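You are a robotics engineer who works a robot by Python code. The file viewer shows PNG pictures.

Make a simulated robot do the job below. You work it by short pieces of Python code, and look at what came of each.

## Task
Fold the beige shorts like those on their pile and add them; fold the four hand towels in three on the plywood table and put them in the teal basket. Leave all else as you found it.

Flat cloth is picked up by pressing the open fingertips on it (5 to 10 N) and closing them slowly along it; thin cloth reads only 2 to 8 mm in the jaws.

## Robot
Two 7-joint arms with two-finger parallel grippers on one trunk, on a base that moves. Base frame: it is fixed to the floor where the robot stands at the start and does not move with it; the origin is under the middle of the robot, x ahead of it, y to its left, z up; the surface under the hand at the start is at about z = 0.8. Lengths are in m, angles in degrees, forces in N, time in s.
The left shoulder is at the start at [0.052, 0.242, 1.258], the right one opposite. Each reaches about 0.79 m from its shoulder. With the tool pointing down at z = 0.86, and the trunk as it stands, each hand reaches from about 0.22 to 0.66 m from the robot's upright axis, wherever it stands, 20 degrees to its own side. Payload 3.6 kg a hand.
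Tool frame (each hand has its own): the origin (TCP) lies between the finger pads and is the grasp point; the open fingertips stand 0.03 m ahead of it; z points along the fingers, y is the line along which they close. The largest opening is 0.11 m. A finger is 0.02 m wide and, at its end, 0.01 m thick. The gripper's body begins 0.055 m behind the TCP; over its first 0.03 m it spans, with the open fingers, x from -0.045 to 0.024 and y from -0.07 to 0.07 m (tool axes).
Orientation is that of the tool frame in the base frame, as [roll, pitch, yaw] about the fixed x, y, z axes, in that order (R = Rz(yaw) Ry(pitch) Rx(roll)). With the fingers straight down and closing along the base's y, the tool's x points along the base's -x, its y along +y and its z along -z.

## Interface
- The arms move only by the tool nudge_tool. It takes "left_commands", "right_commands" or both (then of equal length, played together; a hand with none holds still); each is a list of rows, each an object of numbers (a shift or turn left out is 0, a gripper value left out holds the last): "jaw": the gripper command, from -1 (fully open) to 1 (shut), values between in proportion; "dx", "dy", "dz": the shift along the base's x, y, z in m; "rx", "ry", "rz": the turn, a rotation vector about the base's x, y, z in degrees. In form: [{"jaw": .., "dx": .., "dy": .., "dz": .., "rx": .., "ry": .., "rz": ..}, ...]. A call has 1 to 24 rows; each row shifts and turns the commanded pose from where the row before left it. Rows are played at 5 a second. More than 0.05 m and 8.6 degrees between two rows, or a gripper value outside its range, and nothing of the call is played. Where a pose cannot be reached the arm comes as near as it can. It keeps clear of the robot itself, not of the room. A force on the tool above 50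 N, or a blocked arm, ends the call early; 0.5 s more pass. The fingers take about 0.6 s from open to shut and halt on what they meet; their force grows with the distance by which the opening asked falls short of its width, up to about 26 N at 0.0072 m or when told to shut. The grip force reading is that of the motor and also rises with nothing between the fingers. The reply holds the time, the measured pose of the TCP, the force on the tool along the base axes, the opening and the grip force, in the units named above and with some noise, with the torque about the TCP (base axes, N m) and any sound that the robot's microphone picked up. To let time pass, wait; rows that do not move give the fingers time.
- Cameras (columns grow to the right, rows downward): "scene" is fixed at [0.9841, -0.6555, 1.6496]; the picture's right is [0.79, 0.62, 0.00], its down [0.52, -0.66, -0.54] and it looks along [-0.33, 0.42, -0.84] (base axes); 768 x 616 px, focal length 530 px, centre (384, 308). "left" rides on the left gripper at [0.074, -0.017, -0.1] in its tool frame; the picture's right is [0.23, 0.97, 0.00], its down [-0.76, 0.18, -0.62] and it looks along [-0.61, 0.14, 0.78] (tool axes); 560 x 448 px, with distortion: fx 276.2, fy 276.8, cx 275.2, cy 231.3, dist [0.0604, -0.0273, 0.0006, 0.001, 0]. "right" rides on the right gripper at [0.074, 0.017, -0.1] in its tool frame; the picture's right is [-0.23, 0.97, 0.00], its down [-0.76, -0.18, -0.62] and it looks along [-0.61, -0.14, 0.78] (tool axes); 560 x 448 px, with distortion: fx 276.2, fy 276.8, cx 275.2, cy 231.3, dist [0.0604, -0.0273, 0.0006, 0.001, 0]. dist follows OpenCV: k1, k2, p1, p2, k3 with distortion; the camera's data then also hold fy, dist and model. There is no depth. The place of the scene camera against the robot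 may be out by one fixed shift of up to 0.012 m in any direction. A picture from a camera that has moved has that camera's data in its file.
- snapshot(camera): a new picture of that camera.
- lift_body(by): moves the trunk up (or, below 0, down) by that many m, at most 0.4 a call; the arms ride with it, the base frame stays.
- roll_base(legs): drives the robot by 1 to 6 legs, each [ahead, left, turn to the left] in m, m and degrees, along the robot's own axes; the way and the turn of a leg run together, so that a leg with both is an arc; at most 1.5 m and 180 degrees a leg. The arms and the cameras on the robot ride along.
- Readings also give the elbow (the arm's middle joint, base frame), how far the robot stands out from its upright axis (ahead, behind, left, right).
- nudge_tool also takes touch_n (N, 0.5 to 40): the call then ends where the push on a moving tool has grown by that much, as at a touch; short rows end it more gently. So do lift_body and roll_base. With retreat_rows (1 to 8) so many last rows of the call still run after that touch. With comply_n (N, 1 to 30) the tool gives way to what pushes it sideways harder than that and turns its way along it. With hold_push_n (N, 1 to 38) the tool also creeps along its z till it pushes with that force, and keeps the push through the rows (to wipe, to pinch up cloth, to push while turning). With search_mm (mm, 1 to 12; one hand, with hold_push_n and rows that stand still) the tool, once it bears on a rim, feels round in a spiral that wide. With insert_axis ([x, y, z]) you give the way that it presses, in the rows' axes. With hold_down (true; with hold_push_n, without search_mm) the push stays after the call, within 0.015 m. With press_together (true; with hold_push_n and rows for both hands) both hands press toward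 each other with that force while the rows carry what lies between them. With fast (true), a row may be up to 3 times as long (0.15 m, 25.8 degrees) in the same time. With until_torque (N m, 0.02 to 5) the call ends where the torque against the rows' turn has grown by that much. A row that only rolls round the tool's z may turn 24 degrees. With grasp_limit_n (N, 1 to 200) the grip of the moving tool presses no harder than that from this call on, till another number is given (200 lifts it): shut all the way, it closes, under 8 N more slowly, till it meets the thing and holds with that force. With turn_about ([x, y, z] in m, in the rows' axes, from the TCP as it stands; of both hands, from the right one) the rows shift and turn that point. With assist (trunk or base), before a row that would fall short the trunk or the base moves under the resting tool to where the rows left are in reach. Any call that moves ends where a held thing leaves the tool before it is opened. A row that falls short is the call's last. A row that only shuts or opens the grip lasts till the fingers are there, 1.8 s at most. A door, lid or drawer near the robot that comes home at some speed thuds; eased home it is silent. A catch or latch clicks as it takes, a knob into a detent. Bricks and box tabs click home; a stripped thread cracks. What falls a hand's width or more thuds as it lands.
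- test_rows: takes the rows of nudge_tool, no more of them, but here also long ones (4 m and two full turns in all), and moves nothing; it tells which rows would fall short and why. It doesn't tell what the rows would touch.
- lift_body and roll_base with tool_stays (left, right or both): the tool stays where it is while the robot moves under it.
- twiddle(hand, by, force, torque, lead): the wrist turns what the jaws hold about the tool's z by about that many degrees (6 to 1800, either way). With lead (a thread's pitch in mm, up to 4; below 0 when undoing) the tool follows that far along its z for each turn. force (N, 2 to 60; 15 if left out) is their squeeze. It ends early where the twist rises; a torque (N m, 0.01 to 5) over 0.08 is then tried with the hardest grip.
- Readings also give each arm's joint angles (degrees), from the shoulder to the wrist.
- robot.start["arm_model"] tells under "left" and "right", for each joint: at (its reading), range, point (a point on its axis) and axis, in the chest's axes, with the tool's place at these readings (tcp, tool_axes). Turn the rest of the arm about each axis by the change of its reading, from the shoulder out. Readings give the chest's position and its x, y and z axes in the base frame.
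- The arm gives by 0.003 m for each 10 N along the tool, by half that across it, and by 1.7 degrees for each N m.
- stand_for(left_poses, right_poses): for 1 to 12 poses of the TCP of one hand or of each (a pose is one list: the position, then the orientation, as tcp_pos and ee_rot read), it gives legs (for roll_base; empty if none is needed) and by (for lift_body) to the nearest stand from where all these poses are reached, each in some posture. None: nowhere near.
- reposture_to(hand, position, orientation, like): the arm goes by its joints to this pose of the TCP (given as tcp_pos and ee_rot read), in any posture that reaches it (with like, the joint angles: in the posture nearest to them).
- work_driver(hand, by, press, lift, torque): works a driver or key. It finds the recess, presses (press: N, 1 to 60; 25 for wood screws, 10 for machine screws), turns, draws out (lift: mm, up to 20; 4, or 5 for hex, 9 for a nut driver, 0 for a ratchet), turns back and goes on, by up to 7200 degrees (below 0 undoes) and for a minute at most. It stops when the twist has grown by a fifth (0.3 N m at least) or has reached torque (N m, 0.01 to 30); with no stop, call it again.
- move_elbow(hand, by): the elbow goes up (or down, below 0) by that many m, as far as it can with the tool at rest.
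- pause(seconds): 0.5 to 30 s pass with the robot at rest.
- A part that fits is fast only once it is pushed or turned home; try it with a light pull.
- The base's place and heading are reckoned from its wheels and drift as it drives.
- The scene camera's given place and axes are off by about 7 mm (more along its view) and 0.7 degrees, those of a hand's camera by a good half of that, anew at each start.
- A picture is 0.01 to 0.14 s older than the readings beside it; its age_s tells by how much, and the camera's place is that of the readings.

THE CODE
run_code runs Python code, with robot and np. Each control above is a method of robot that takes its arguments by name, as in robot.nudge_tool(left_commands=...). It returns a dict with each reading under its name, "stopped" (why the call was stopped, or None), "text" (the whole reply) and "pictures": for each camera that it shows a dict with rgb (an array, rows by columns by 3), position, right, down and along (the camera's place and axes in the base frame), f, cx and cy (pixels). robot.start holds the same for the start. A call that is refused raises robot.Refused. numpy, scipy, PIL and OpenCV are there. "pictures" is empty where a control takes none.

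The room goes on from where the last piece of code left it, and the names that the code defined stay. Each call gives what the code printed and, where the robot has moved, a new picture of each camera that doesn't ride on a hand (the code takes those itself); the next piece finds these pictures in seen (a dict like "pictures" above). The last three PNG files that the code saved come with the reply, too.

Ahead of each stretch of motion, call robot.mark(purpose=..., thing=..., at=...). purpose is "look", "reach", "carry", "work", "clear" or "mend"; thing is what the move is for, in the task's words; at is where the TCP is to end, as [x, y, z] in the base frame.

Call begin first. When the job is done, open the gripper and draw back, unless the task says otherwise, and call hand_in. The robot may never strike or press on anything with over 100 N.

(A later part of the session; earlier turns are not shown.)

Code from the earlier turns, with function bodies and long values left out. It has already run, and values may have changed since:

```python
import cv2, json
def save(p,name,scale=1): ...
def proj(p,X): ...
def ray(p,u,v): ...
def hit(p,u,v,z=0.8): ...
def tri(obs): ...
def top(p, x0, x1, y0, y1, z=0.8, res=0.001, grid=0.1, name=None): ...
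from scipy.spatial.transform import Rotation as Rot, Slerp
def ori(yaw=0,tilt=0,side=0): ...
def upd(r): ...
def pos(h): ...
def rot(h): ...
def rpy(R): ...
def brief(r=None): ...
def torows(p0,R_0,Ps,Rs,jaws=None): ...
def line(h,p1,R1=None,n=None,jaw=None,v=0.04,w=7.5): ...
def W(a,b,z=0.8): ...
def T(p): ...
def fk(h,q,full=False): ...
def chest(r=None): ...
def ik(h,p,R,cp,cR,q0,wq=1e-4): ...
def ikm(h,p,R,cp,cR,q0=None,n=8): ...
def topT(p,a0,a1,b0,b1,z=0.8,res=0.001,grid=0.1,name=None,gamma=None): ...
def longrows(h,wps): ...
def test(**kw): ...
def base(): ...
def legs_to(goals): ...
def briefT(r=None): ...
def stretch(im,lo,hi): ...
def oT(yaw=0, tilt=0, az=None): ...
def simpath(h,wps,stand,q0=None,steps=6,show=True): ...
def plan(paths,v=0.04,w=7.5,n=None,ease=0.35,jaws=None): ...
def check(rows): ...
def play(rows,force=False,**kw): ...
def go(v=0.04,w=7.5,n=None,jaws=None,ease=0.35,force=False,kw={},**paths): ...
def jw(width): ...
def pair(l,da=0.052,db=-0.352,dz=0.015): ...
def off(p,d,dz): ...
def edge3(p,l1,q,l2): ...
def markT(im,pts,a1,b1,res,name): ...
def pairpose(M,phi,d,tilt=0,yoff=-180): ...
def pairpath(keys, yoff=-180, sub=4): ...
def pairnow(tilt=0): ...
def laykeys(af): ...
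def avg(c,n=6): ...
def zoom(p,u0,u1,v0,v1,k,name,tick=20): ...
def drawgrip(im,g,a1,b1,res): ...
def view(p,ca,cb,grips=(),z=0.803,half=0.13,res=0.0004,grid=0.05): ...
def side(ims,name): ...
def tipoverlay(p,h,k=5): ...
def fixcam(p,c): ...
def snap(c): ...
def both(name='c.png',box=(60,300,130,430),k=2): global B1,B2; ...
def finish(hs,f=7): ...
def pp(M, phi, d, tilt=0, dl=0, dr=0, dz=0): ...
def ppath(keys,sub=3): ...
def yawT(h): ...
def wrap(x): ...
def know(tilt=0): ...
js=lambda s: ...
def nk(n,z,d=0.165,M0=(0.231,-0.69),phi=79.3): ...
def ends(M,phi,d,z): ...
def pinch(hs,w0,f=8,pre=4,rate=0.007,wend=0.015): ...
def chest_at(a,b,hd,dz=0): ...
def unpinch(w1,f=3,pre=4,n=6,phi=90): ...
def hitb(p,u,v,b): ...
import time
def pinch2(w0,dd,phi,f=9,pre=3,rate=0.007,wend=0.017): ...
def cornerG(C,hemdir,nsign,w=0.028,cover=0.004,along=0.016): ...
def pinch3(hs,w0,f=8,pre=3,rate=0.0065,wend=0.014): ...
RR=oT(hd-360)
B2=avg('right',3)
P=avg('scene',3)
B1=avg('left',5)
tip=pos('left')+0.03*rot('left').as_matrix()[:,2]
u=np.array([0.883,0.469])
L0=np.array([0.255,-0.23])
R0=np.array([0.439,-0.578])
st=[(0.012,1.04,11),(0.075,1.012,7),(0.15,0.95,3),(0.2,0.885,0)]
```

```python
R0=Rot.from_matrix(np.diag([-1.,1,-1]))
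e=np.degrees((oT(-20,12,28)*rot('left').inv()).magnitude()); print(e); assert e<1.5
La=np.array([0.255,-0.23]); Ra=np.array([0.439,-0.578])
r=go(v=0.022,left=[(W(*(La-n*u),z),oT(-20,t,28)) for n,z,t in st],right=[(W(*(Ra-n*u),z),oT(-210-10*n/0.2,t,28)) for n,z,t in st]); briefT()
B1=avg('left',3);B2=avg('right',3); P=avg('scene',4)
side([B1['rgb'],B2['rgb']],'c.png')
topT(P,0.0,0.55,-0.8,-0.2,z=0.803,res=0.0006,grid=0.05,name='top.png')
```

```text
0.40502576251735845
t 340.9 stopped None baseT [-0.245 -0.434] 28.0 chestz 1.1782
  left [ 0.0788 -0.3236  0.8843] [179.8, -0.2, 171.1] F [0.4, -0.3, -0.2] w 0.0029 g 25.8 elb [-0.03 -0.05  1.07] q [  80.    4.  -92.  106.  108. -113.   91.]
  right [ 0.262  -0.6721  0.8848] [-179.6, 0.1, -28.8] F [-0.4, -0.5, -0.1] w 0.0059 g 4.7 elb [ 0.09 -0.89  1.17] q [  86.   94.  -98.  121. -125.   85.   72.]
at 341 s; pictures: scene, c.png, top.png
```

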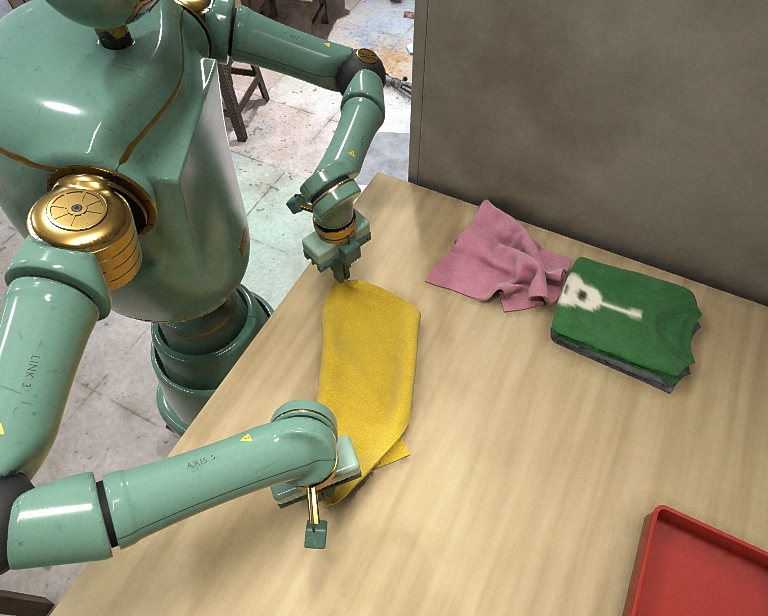

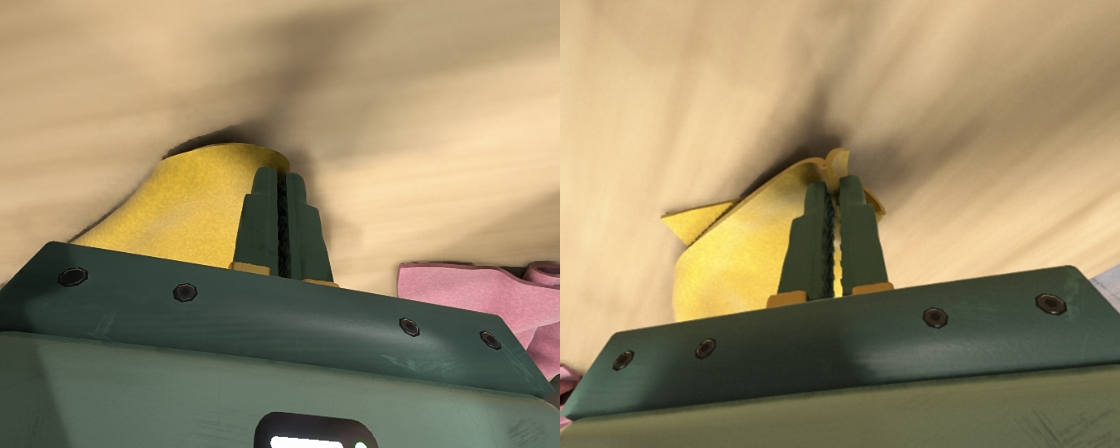

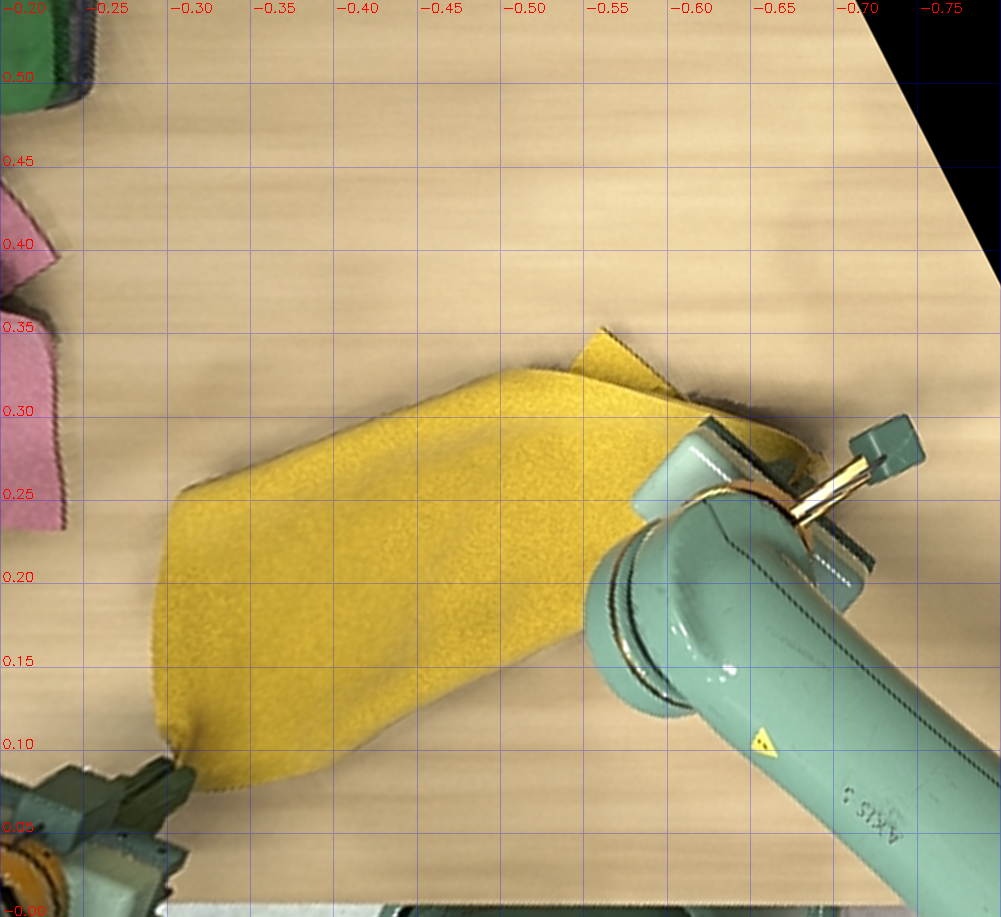

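```python
robot.mark(purpose='mend',thing='yellow hand towel',at=[float(x) for x in W(0.185,-0.665,0.92)])
r=go(v=0.02,right=[(W(0.24,-0.672,0.915),oT(-230)),(W(0.185,-0.665,0.925),oT(-245))]); briefT()
B2=avg('right',3); P=avg('scene',4)
side([topT(P,0.1,0.42,-0.75,-0.4,z=0.803,res=0.0005,grid=0.05),topT(B2,0.1,0.42,-0.75,-0.4,z=0.803,res=0.0005,grid=0.05)],'top.png')
```

```text
t 342.5 stopped None baseT [-0.245 -0.434] 28.0 chestz 1.1786
  left [ 0.0788 -0.3233  0.8846] [179.8, -0.2, 171.1] F [0.8, 0.0, -0.3] w 0.0029 g 25.6 elb [-0.03 -0.05  1.07] q [  80.    4.  -92.  106.  108. -113.   91.]
  right [ 0.1848 -0.6651  0.9259] [-180.0, -0.2, -54.1] F [0.1, -0.2, -0.2] w 0.0057 g 4.2 elb [ 0.04 -0.91  1.18] q [  91.  104.  -98.  140. -129.   94.  102.]
at 343 s; pictures: scene, top.png
```

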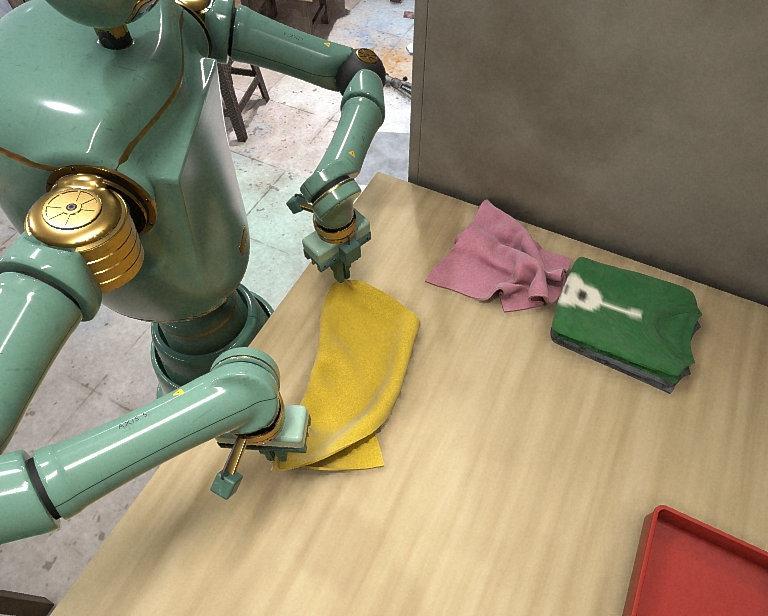

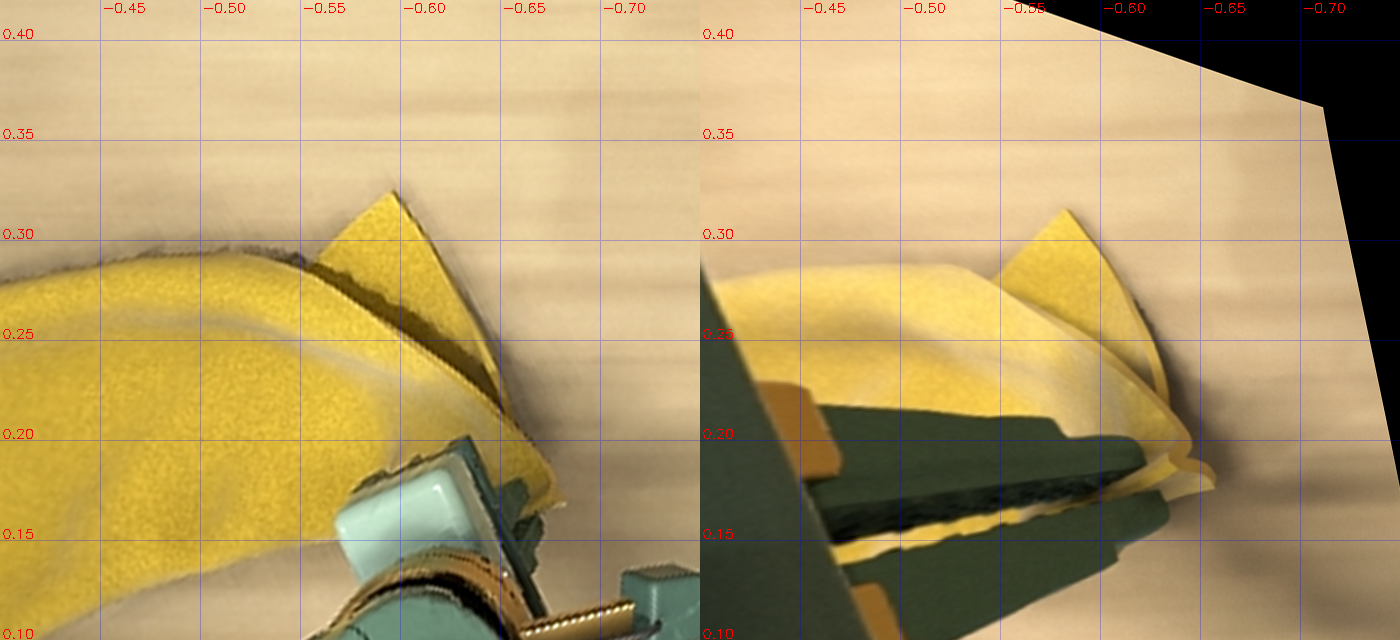

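```python
robot.mark(purpose='reach',thing='yellow hand towel',at=[float(x) for x in W(0.289,-0.575,0.835)])
r=upd(robot.roll_base(legs=legs_to([(-0.205,-0.60,0)]),tool_stays='both')); briefT()
B2=avg('right',3); P=avg('scene',4)
side([topT(P,0.1,0.42,-0.75,-0.4,z=0.803,res=0.0005,grid=0.05),topT(B2,0.1,0.42,-0.75,-0.4,z=0.803,res=0.0005,grid=0.05)],'top.png')
```

```text
t 346.6 stopped None baseT [-0.202 -0.569] 4.8 chestz 1.1783
  left [ 0.0791 -0.325   0.8851] [180.0, -0.3, 170.5] F [0.7, -0.4, -0.4] w 0.0029 g 25.2 elb [-0.01 -0.05  1.1 ] q [  75.   60.  -90.  142.  100. -105.   90.]
  right [ 0.1835 -0.6666  0.9254] [179.9, -0.3, -54.5] F [-0.6, -0.4, -0.3] w 0.0057 g 4.3 elb [ 0.16 -0.95  1.14] q [  92.   39.  -95.  125. -132.  104.  125.]
at 347 s; pictures: scene, top.png
```

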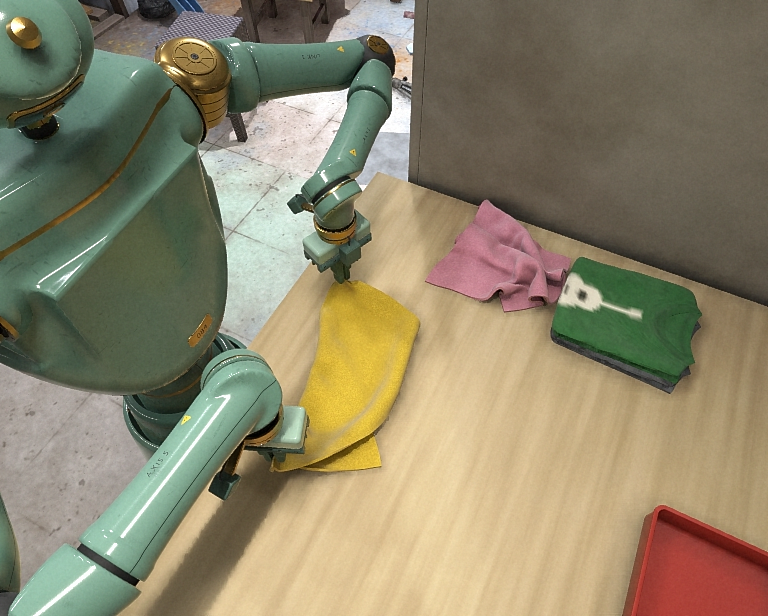

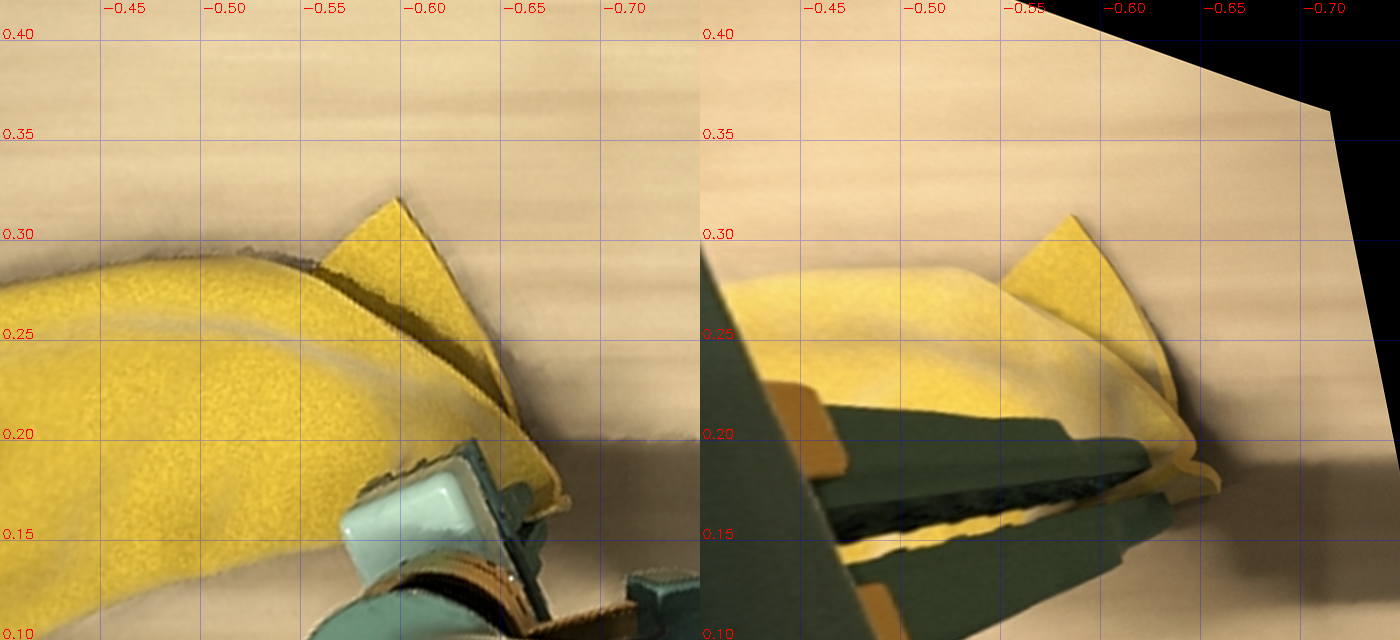

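```python
print([l for l in r['text'].split('\n') if 'short' in l or 'keep' in l])
robot.mark(purpose='clear',thing='yellow hand towel',at=[float(x) for x in W(0.08,-0.325,0.87)])
r=go(n=3,left=[(W(0.08,-0.325,0.868),rot('left'))],jaws={'left':lambda x: 1.0 if x<0.9 else jw(0.036)})
robot.mark(purpose='reach',thing='yellow hand towel',at=[float(x) for x in W(0.285,-0.579,0.835)])
r=go(v=0.035,w=8,left=[(W(0.10,-0.33,0.92),oT(-30)),(W(0.25,-0.46,0.94),oT(-90)),(W(0.305,-0.575,0.885),oT(-138))],
     right=[(W(0.18,-0.669,0.925),oT(-247)),(W(0.16,-0.683,0.918),oT(-258)),(W(0.15,-0.69,0.915),oT(-265))]); briefT()
B1=avg('left',4); B2=avg('right',3)
side([view(B1,0.28,-0.59,z=0.803,half=0.1,res=0.0003),view(B2,0.28,-0.59,z=0.803,half=0.1,res=0.0003)],'v.png')
zoom(B1,130,430,60,300,3,'z1.png')
```

```text
['cut short: leg 1']
t 352.2 stopped None baseT [-0.202 -0.569] 4.8 chestz 1.1785
  left [ 0.3045 -0.5755  0.8853] [-179.9, -0.1, 53.1] F [0.4, -0.2, -0.3] w 0.0357 g 0.1 elb [ 0.14 -0.34  1.06] q [  74.   -3.  -72.   67.  100. -120.  -38.]
  right [ 0.1498 -0.6908  0.9147] [179.9, 0.2, -73.7] F [-0.4, 0.0, -0.5] w 0.0057 g 4.9 elb [ 0.14 -0.98  1.12] q [  87.   45.  -93.  134. -138.  106.  146.]
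at 352 s; pictures: scene, v.png, z1.png
```

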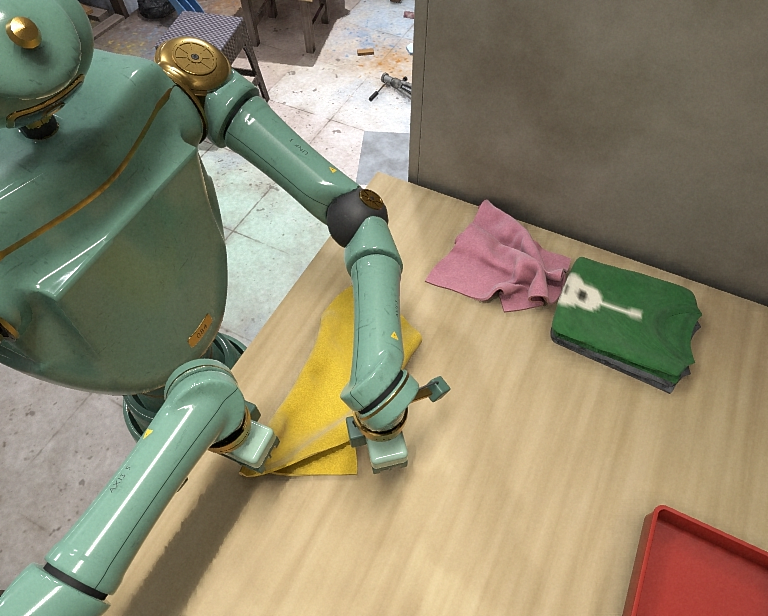

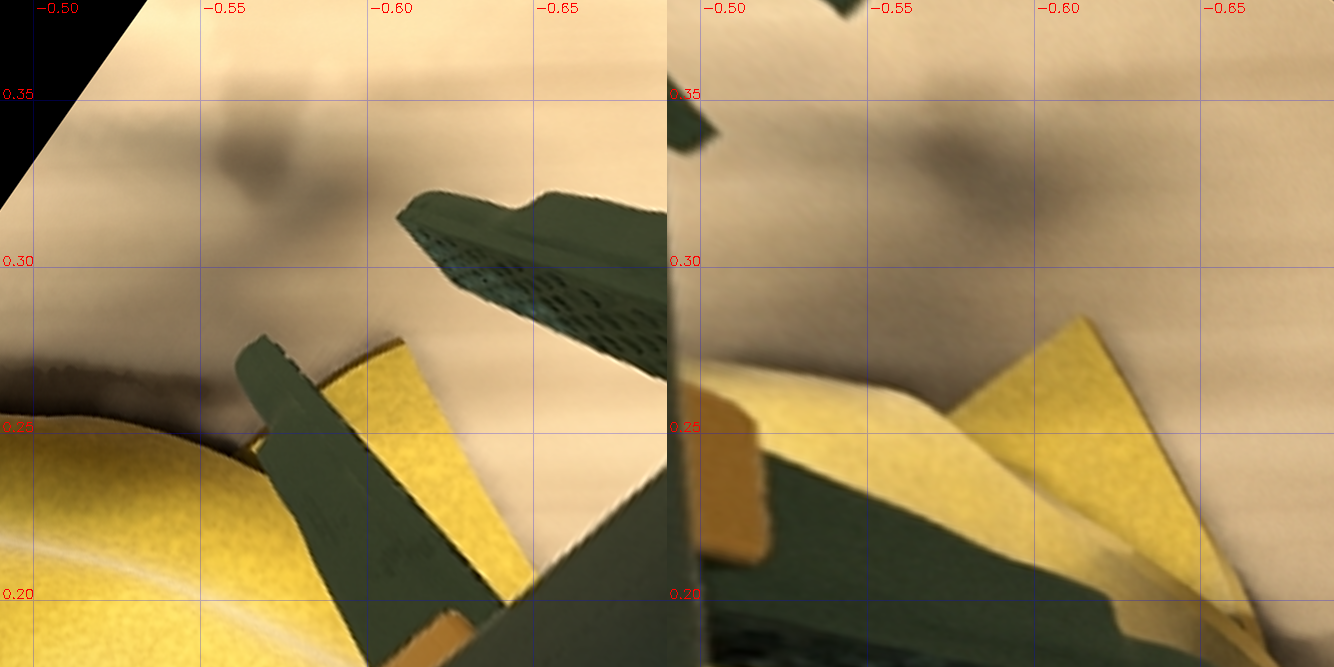

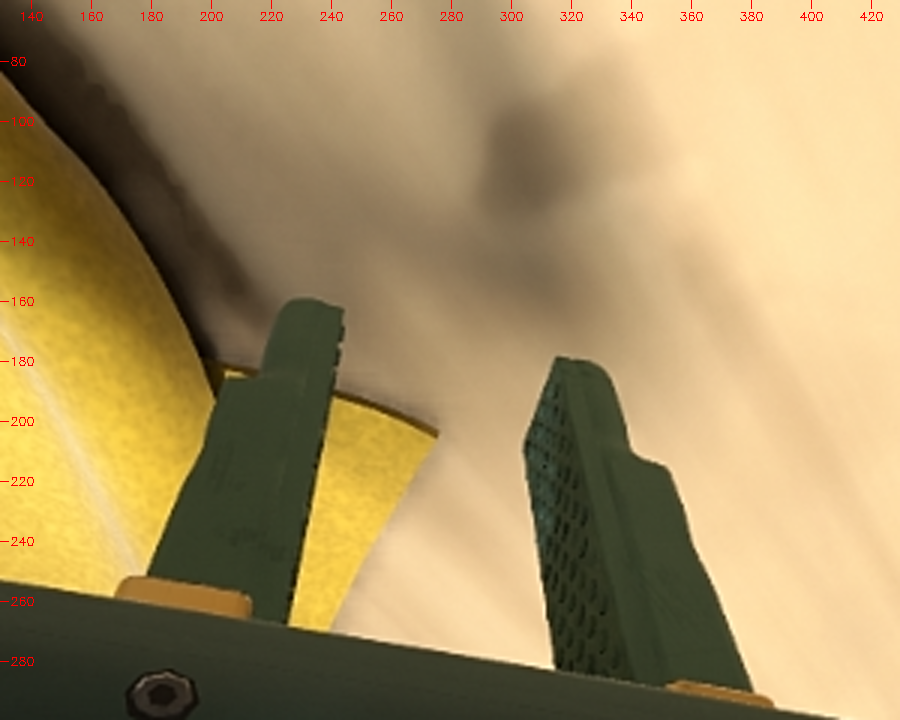

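```python
G=cornerG((0.2775,-0.611),-151,-1,w=0.036,cover=0.005,along=0.017); RL=oT(-151); nn=np.array([np.cos(np.radians(119)),np.sin(np.radians(119))]); print(G)
tipR=pos('right')+0.03*rot('right').as_matrix()[:,2]; RR=oT(-265,25,41); pR=tipR-0.03*RR.as_matrix()[:,2]
Rh=oT(-265,18,41); pRh=tipR-0.03*Rh.as_matrix()[:,2]
paths=dict(left=[(W(*(G-0.02*nn+[0.012,0.006]),0.855),oT(-148)),(W(*(G-0.012*nn),0.841),RL),(W(*G,0.839),RL)],right=[(pRh,Rh),(pR,RR),(pR,RR)])
r=go(v=0.015,w=5,**paths); briefT()
B1=avg('left',4); B2=avg('right',3)
side([view(B1,*G,[(*G,-151,0.036)],z=0.803,half=0.08,res=0.00025),view(B2,*G,z=0.803,half=0.08,res=0.00025)],'v.png')
zoom(B1,130,430,60,300,3,'z1.png')
```

```text
[ 0.25148084 -0.59912551]
Traceback (most recent call last):
  File "code141", line 5, in <module>
    r=go(v=0.015,w=5,**paths); briefT()
  File "code15", line 50, in go
    return play(plan(paths,v,w,n,ease,jaws),force=force,**kw)
  File "code15", line 43, in play
    if 'every row is in reach' not in t: raise RuntimeError(t)
                                         ^^^^^^^^^^^^^^^^^^^^^
RuntimeError: right hand would fall short: row 5 (row 5: joint 4 at its end (1 is at the shoulder); short by 0.004 m and 5.0 degrees; the last pose is in reach with the trunk moved by 0.05 m; with assist the robot looks for a place from which the rows are in reach)
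at 352 s; pictures: scene
```

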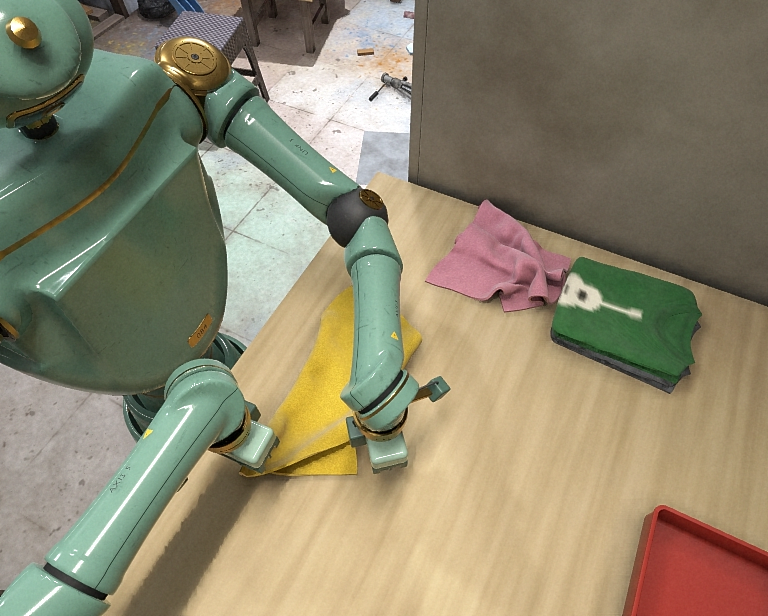

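```python
def leanR(t,az,dz=0,yaw=-265):
    R_=oT(yaw,t,az); return (tipR-0.03*R_.as_matrix()[:,2]+[0,0,dz],R_)
paths['right']=[leanR(16,70,-0.005),leanR(22,70,-0.008),leanR(22,70,-0.008)]
print(check(plan(paths,v=0.015,w=5)))
r=go(v=0.015,w=5,**paths); briefT()
B1=avg('left',4); B2=avg('right',3)
side([view(B1,*G,[(*G,-151,0.036)],z=0.803,half=0.08,res=0.00025),view(B2,*G,z=0.803,half=0.08,res=0.00025)],'v.png')
zoom(B1,130,430,60,300,3,'z1.png')
```

```text
every row is in reach
t 354.0 stopped None baseT [-0.202 -0.569] 4.8 chestz 1.1785
  left [ 0.2512 -0.599   0.8391] [179.9, 0.1, 40.3] F [0.2, -0.6, -0.3] w 0.0357 g 0.1 elb [ 0.12 -0.34  1.02] q [  67.   -3.  -76.   75.   95. -117.  -44.]
  right [ 0.146  -0.7003  0.905 ] [-170.3, 19.5, -72.3] F [-0.8, -0.6, -0.1] w 0.0057 g 4.7 elb [ 0.07 -1.05  1.1 ] q [  73.   62.  -86.  142. -141.   80.  149.]
at 354 s; pictures: scene, v.png, z1.png
```

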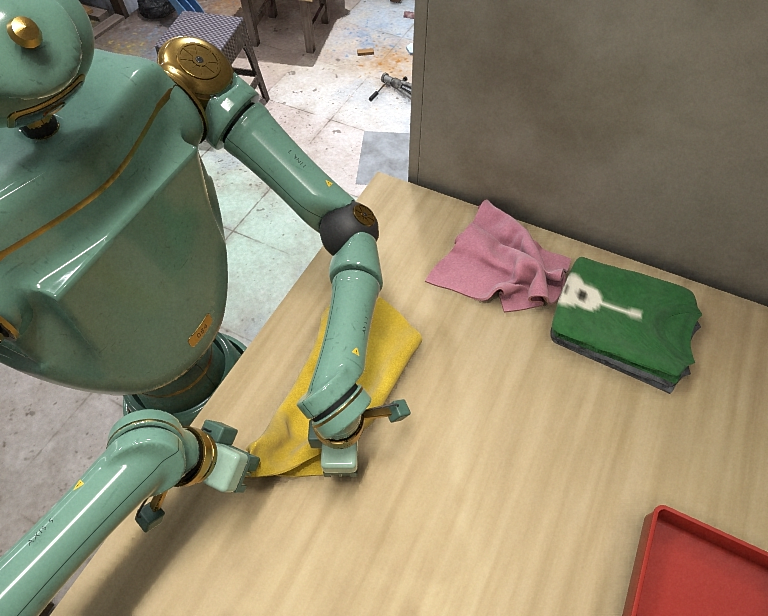

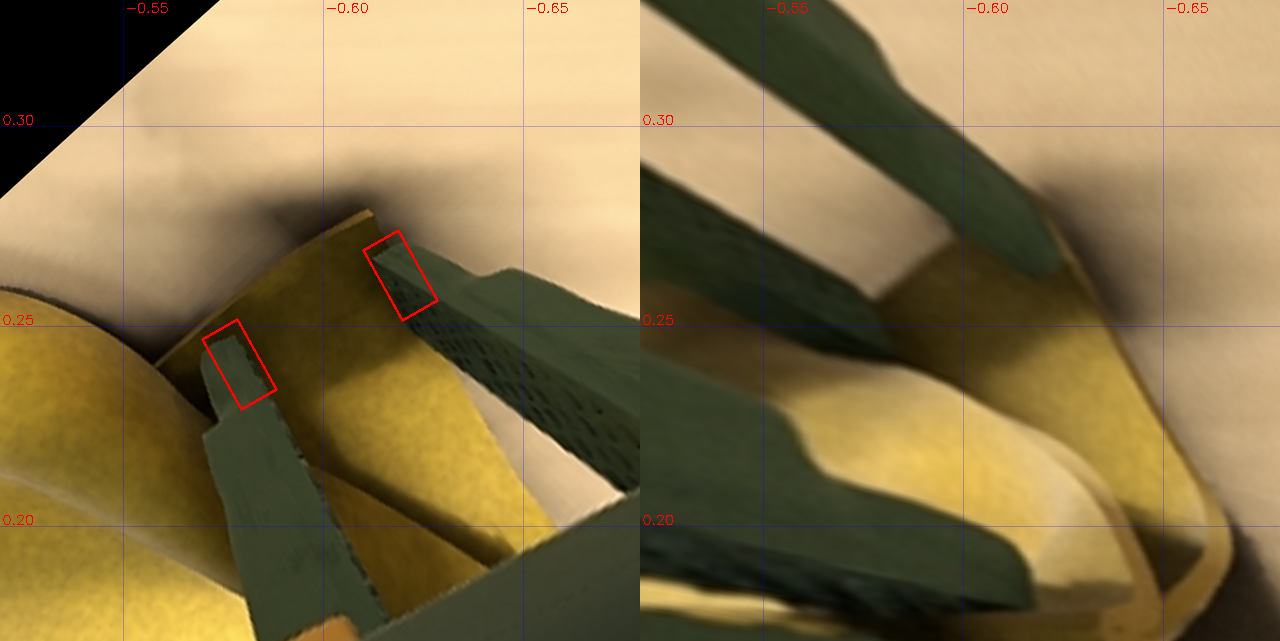

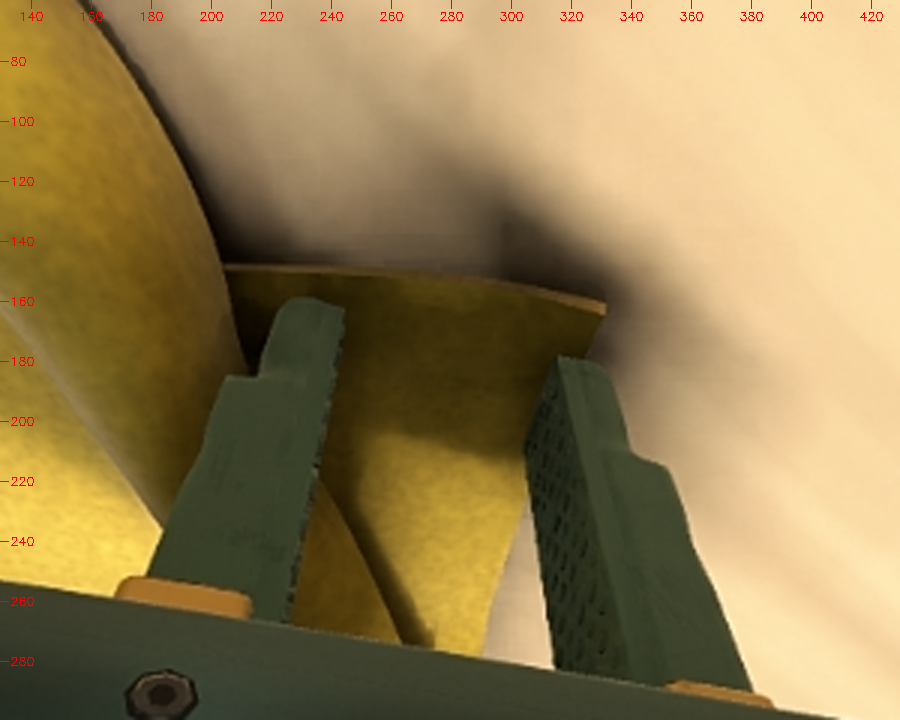

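```python
r=pinch(['left'],0.036,pre=3); briefT()
B1=avg('left',3); zoom(B1,180,380,110,270,4,'z1.png')
k0=know(); print(np.round(k0,3))
keys=[k0,[0.225,-0.645,0.92,55,0.175,3,-12,25,-0.03],[0.30,-0.62,1.08,75,0.213,10,0,8,0],[0.42,-0.60,1.245,90,0.222,24]]
pth=ppath(keys); print(check(plan(pth,v=0.035)))
```

```text
t 360.7 stopped None baseT [-0.202 -0.569] 4.8 chestz 1.1787
  left [ 0.2519 -0.5991  0.8323] [-179.9, 0.0, 40.1] F [-1.8, 1.4, 7.6] w 0.0063 g 6.4 elb [ 0.12 -0.34  1.02] q [  67.   -3.  -76.   74.   94. -116.  -46.]
  right [ 0.1454 -0.7003  0.9053] [-170.3, 19.5, -72.3] F [-0.6, -0.4, -0.1] w 0.0057 g 4.6 elb [ 0.07 -1.05  1.1 ] q [  73.   62.  -86.  142. -141.   80.  149.]
[  0.199  -0.65    0.869  43.498   0.147   0.    -14.598  49.736  -0.073]
every row is in reach
at 361 s; pictures: scene, z1.png
```

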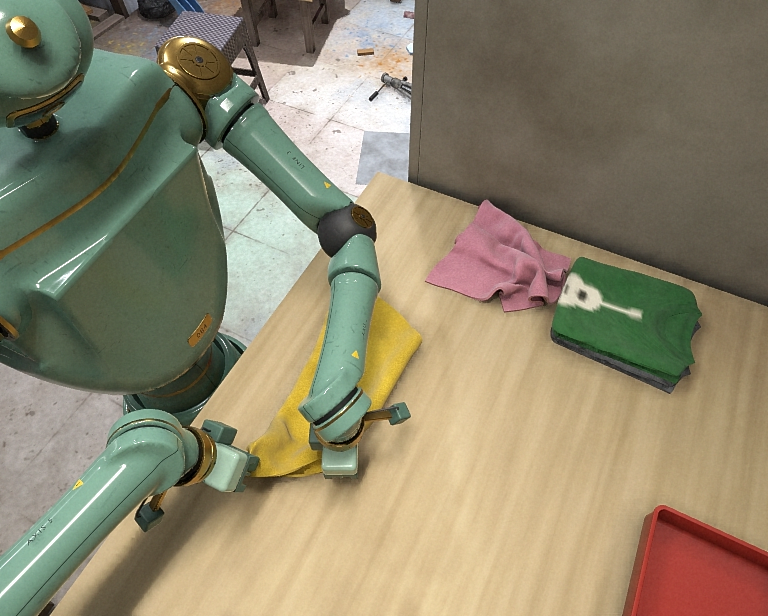

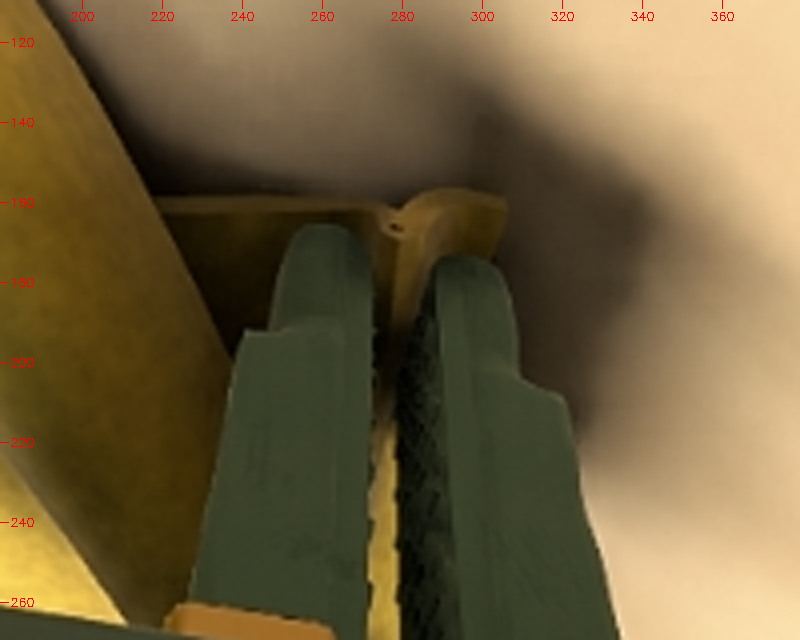

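```python
BM=-0.575; DD=0.218
robot.mark(purpose='work',thing='yellow hand towel',at=[float(x) for x in W(0.44,BM-DD/2,1.245)])
l2,r2=pp((0.30,-0.61,1.08),76,0.21,10); l3,r3=pp((0.40,BM-0.005,1.215),90,DD,20); l4,r4=pp((0.44,BM,1.248),92,DD,27)
paths=dict(left=[(W(0.256,-0.595,0.865),oT(-148)),(W(0.28,-0.56,0.96),oT(-130,4,-30)),l2,l3,l4],
           right=[(W(0.152,-0.703,0.915),oT(-265,19,70)),(W(0.195,-0.715,0.975),oT(-272,10,40)),r2,r3,r4])
r=go(v=0.035,ease=0.6,jaws={'left':1.0,'right':1.0},**paths); briefT()
B1=avg('left',3);B2=avg('right',3); P=avg('scene',3)
side([B1['rgb'],B2['rgb']],'c.png')
```

```text
t 365.0 stopped None baseT [-0.202 -0.569] 4.8 chestz 1.1799
  left [ 0.4358 -0.4661  1.2443] [152.8, 0.4, 103.1] F [0.4, -4.0, -0.6] w 0.0044 g 26.0 elb [ 0.14 -0.32  1.28] q [ 115.    1.  -66.   47.  109. -122.   -9.]
  right [ 0.4441 -0.6839  1.2475] [-153.2, 0.2, -76.8] F [-1.5, 2.1, -0.8] w 0.0059 g 4.7 elb [ 0.17 -0.87  1.31] q [ 124.   23.  -88.   64. -130.  112.   97.]
at 367 s; pictures: scene, c.png
```

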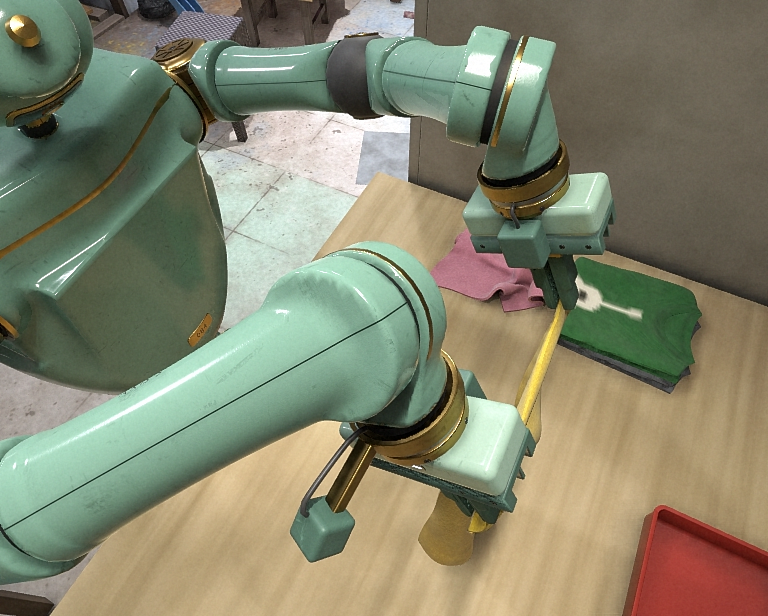

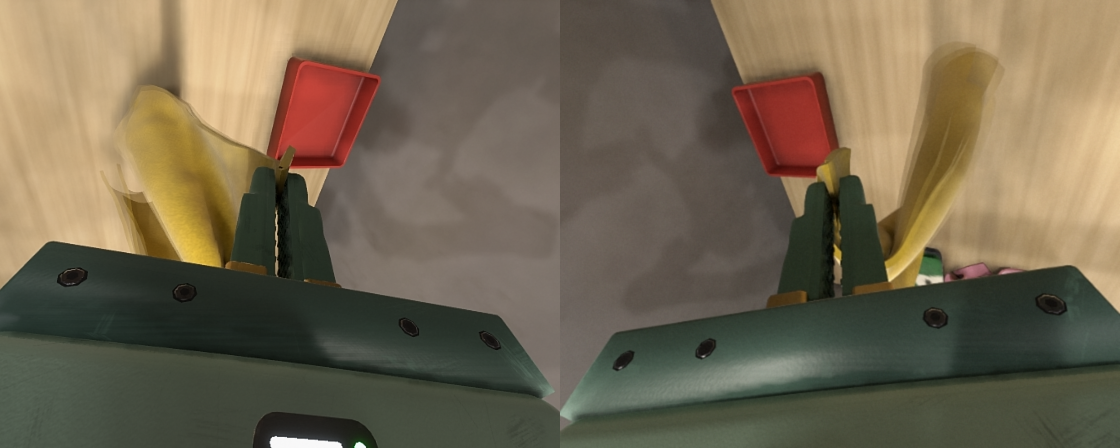

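```python
B1=avg('left',5);B2=avg('right',5); P=avg('scene',4)
side([cv2.resize(B1['rgb'][30:300,60:330],None,fx=2.6,fy=2.6,interpolation=cv2.INTER_CUBIC),cv2.resize(B2['rgb'][30:300,220:490],None,fx=2.6,fy=2.6,interpolation=cv2.INTER_CUBIC)],'c.png')
zoom(P,380,640,280,600,3,'z.png')
```

```text
at 370 s; pictures: c.png, z.png
```

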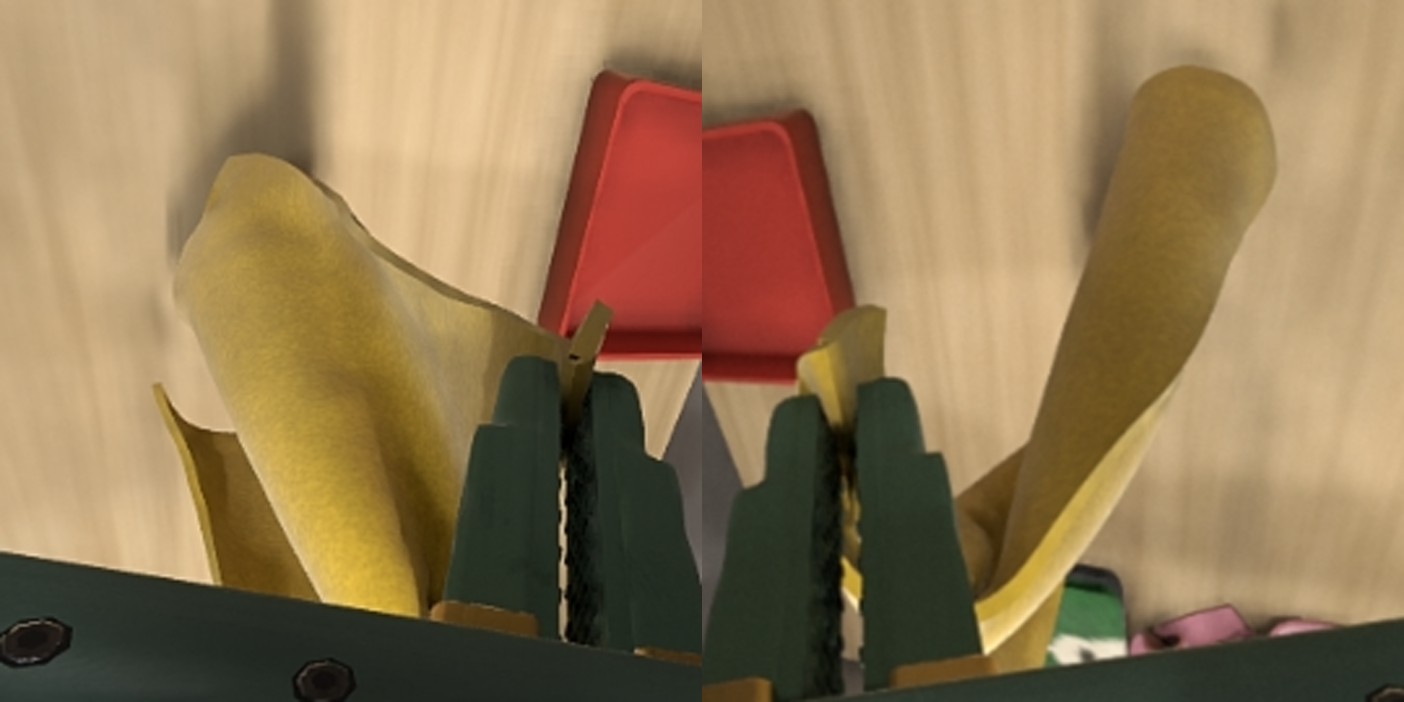

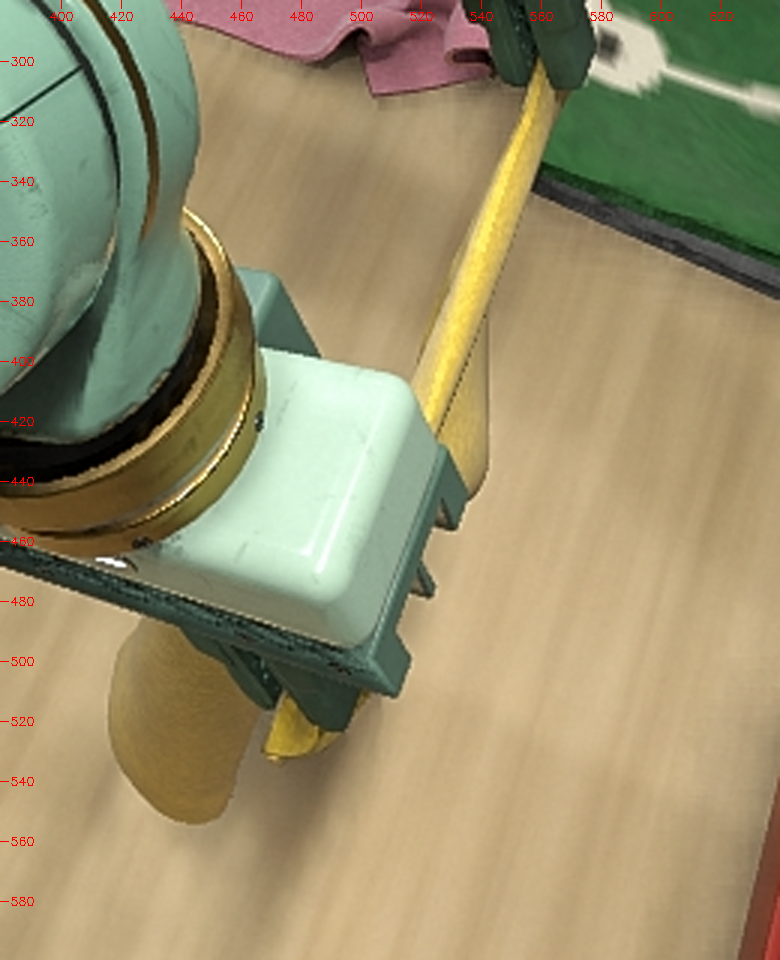

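```python
print([l for l in r['text'].split('\n') if 'allow' in l])
robot.mark(purpose='mend',thing='yellow hand towel',at=[float(x) for x in W(0.42,-0.675,1.25)])
def kk(dr,a=0.42,d=0.195,t=18,z=1.255,b=BM,phi=92): return [a,b,z,phi,d,t,0,dr,0]
pth=ppath([[0.44,BM,1.247,92,DD,27,0,0,0],kk(60,a=0.425,t=21),kk(120),kk(180)])
r=go(v=0.03,w=8,**pth); briefT()
time.sleep(1.0)
B1=avg('left',3);B2=avg('right',3); P=avg('scene',3)
side([B1['rgb'],B2['rgb']],'c.png')
```

```text
["left joints allow a turn about the tool's z of: [160.0, -190.0]", "right joints allow a turn about the tool's z of: [90.0, -270.0]"]
t 377.6 stopped None baseT [-0.202 -0.569] 4.8 chestz 1.18
  left [ 0.4159 -0.4804  1.2551] [162.3, 0.4, 102.8] F [0.8, -9.2, -1.7] w 0.0044 g 25.5 elb [ 0.13 -0.36  1.3 ] q [ 120.   -7.  -64.   30.  119. -132.   -9.]
  right [ 0.4235 -0.6689  1.2547] [162.1, -0.4, 103.5] F [-1.2, 8.0, 0.3] w 0.0061 g 5.7 elb [ 0.15 -0.84  1.35] q [ 134.   17. -106.   56. -106.  110.  -86.]
at 380 s; pictures: scene, c.png
```

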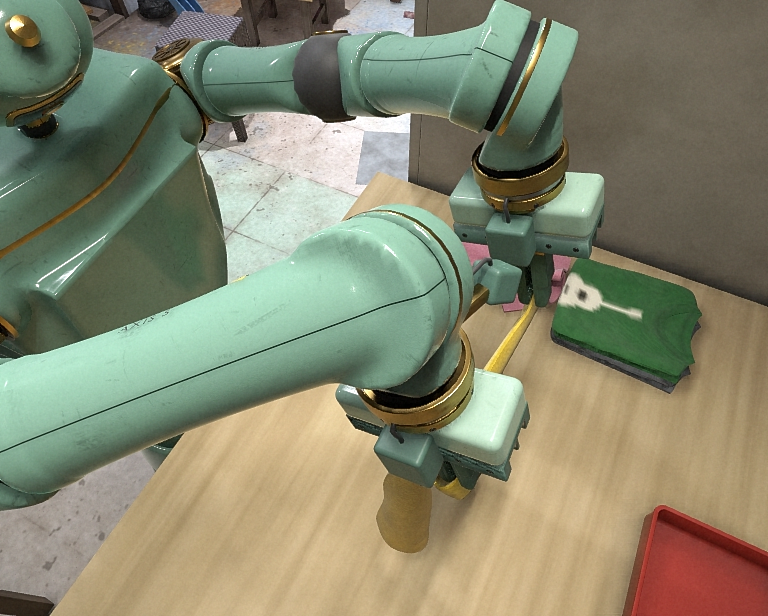

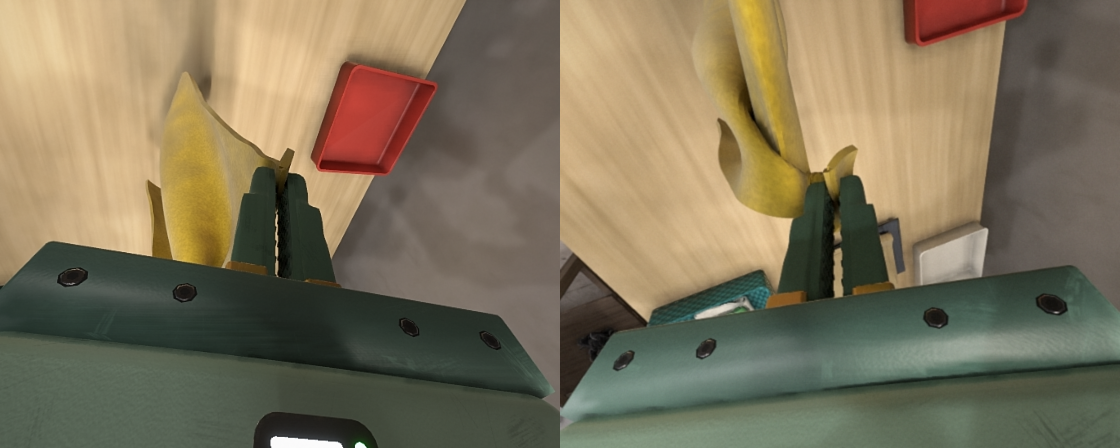

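```python
B1=avg('left',4);B2=avg('right',5); P=avg('scene',5)
B=dict(B2); B['rgb']=(255*np.clip(B2['rgb']/230.,0,1)**0.9).astype(np.uint8)
zoom(B,110,350,0,260,4,'z2.png')
zoom(P,360,500,440,570,7,'z.png')
```

```text
at 380 s; pictures: z2.png, z.png
```

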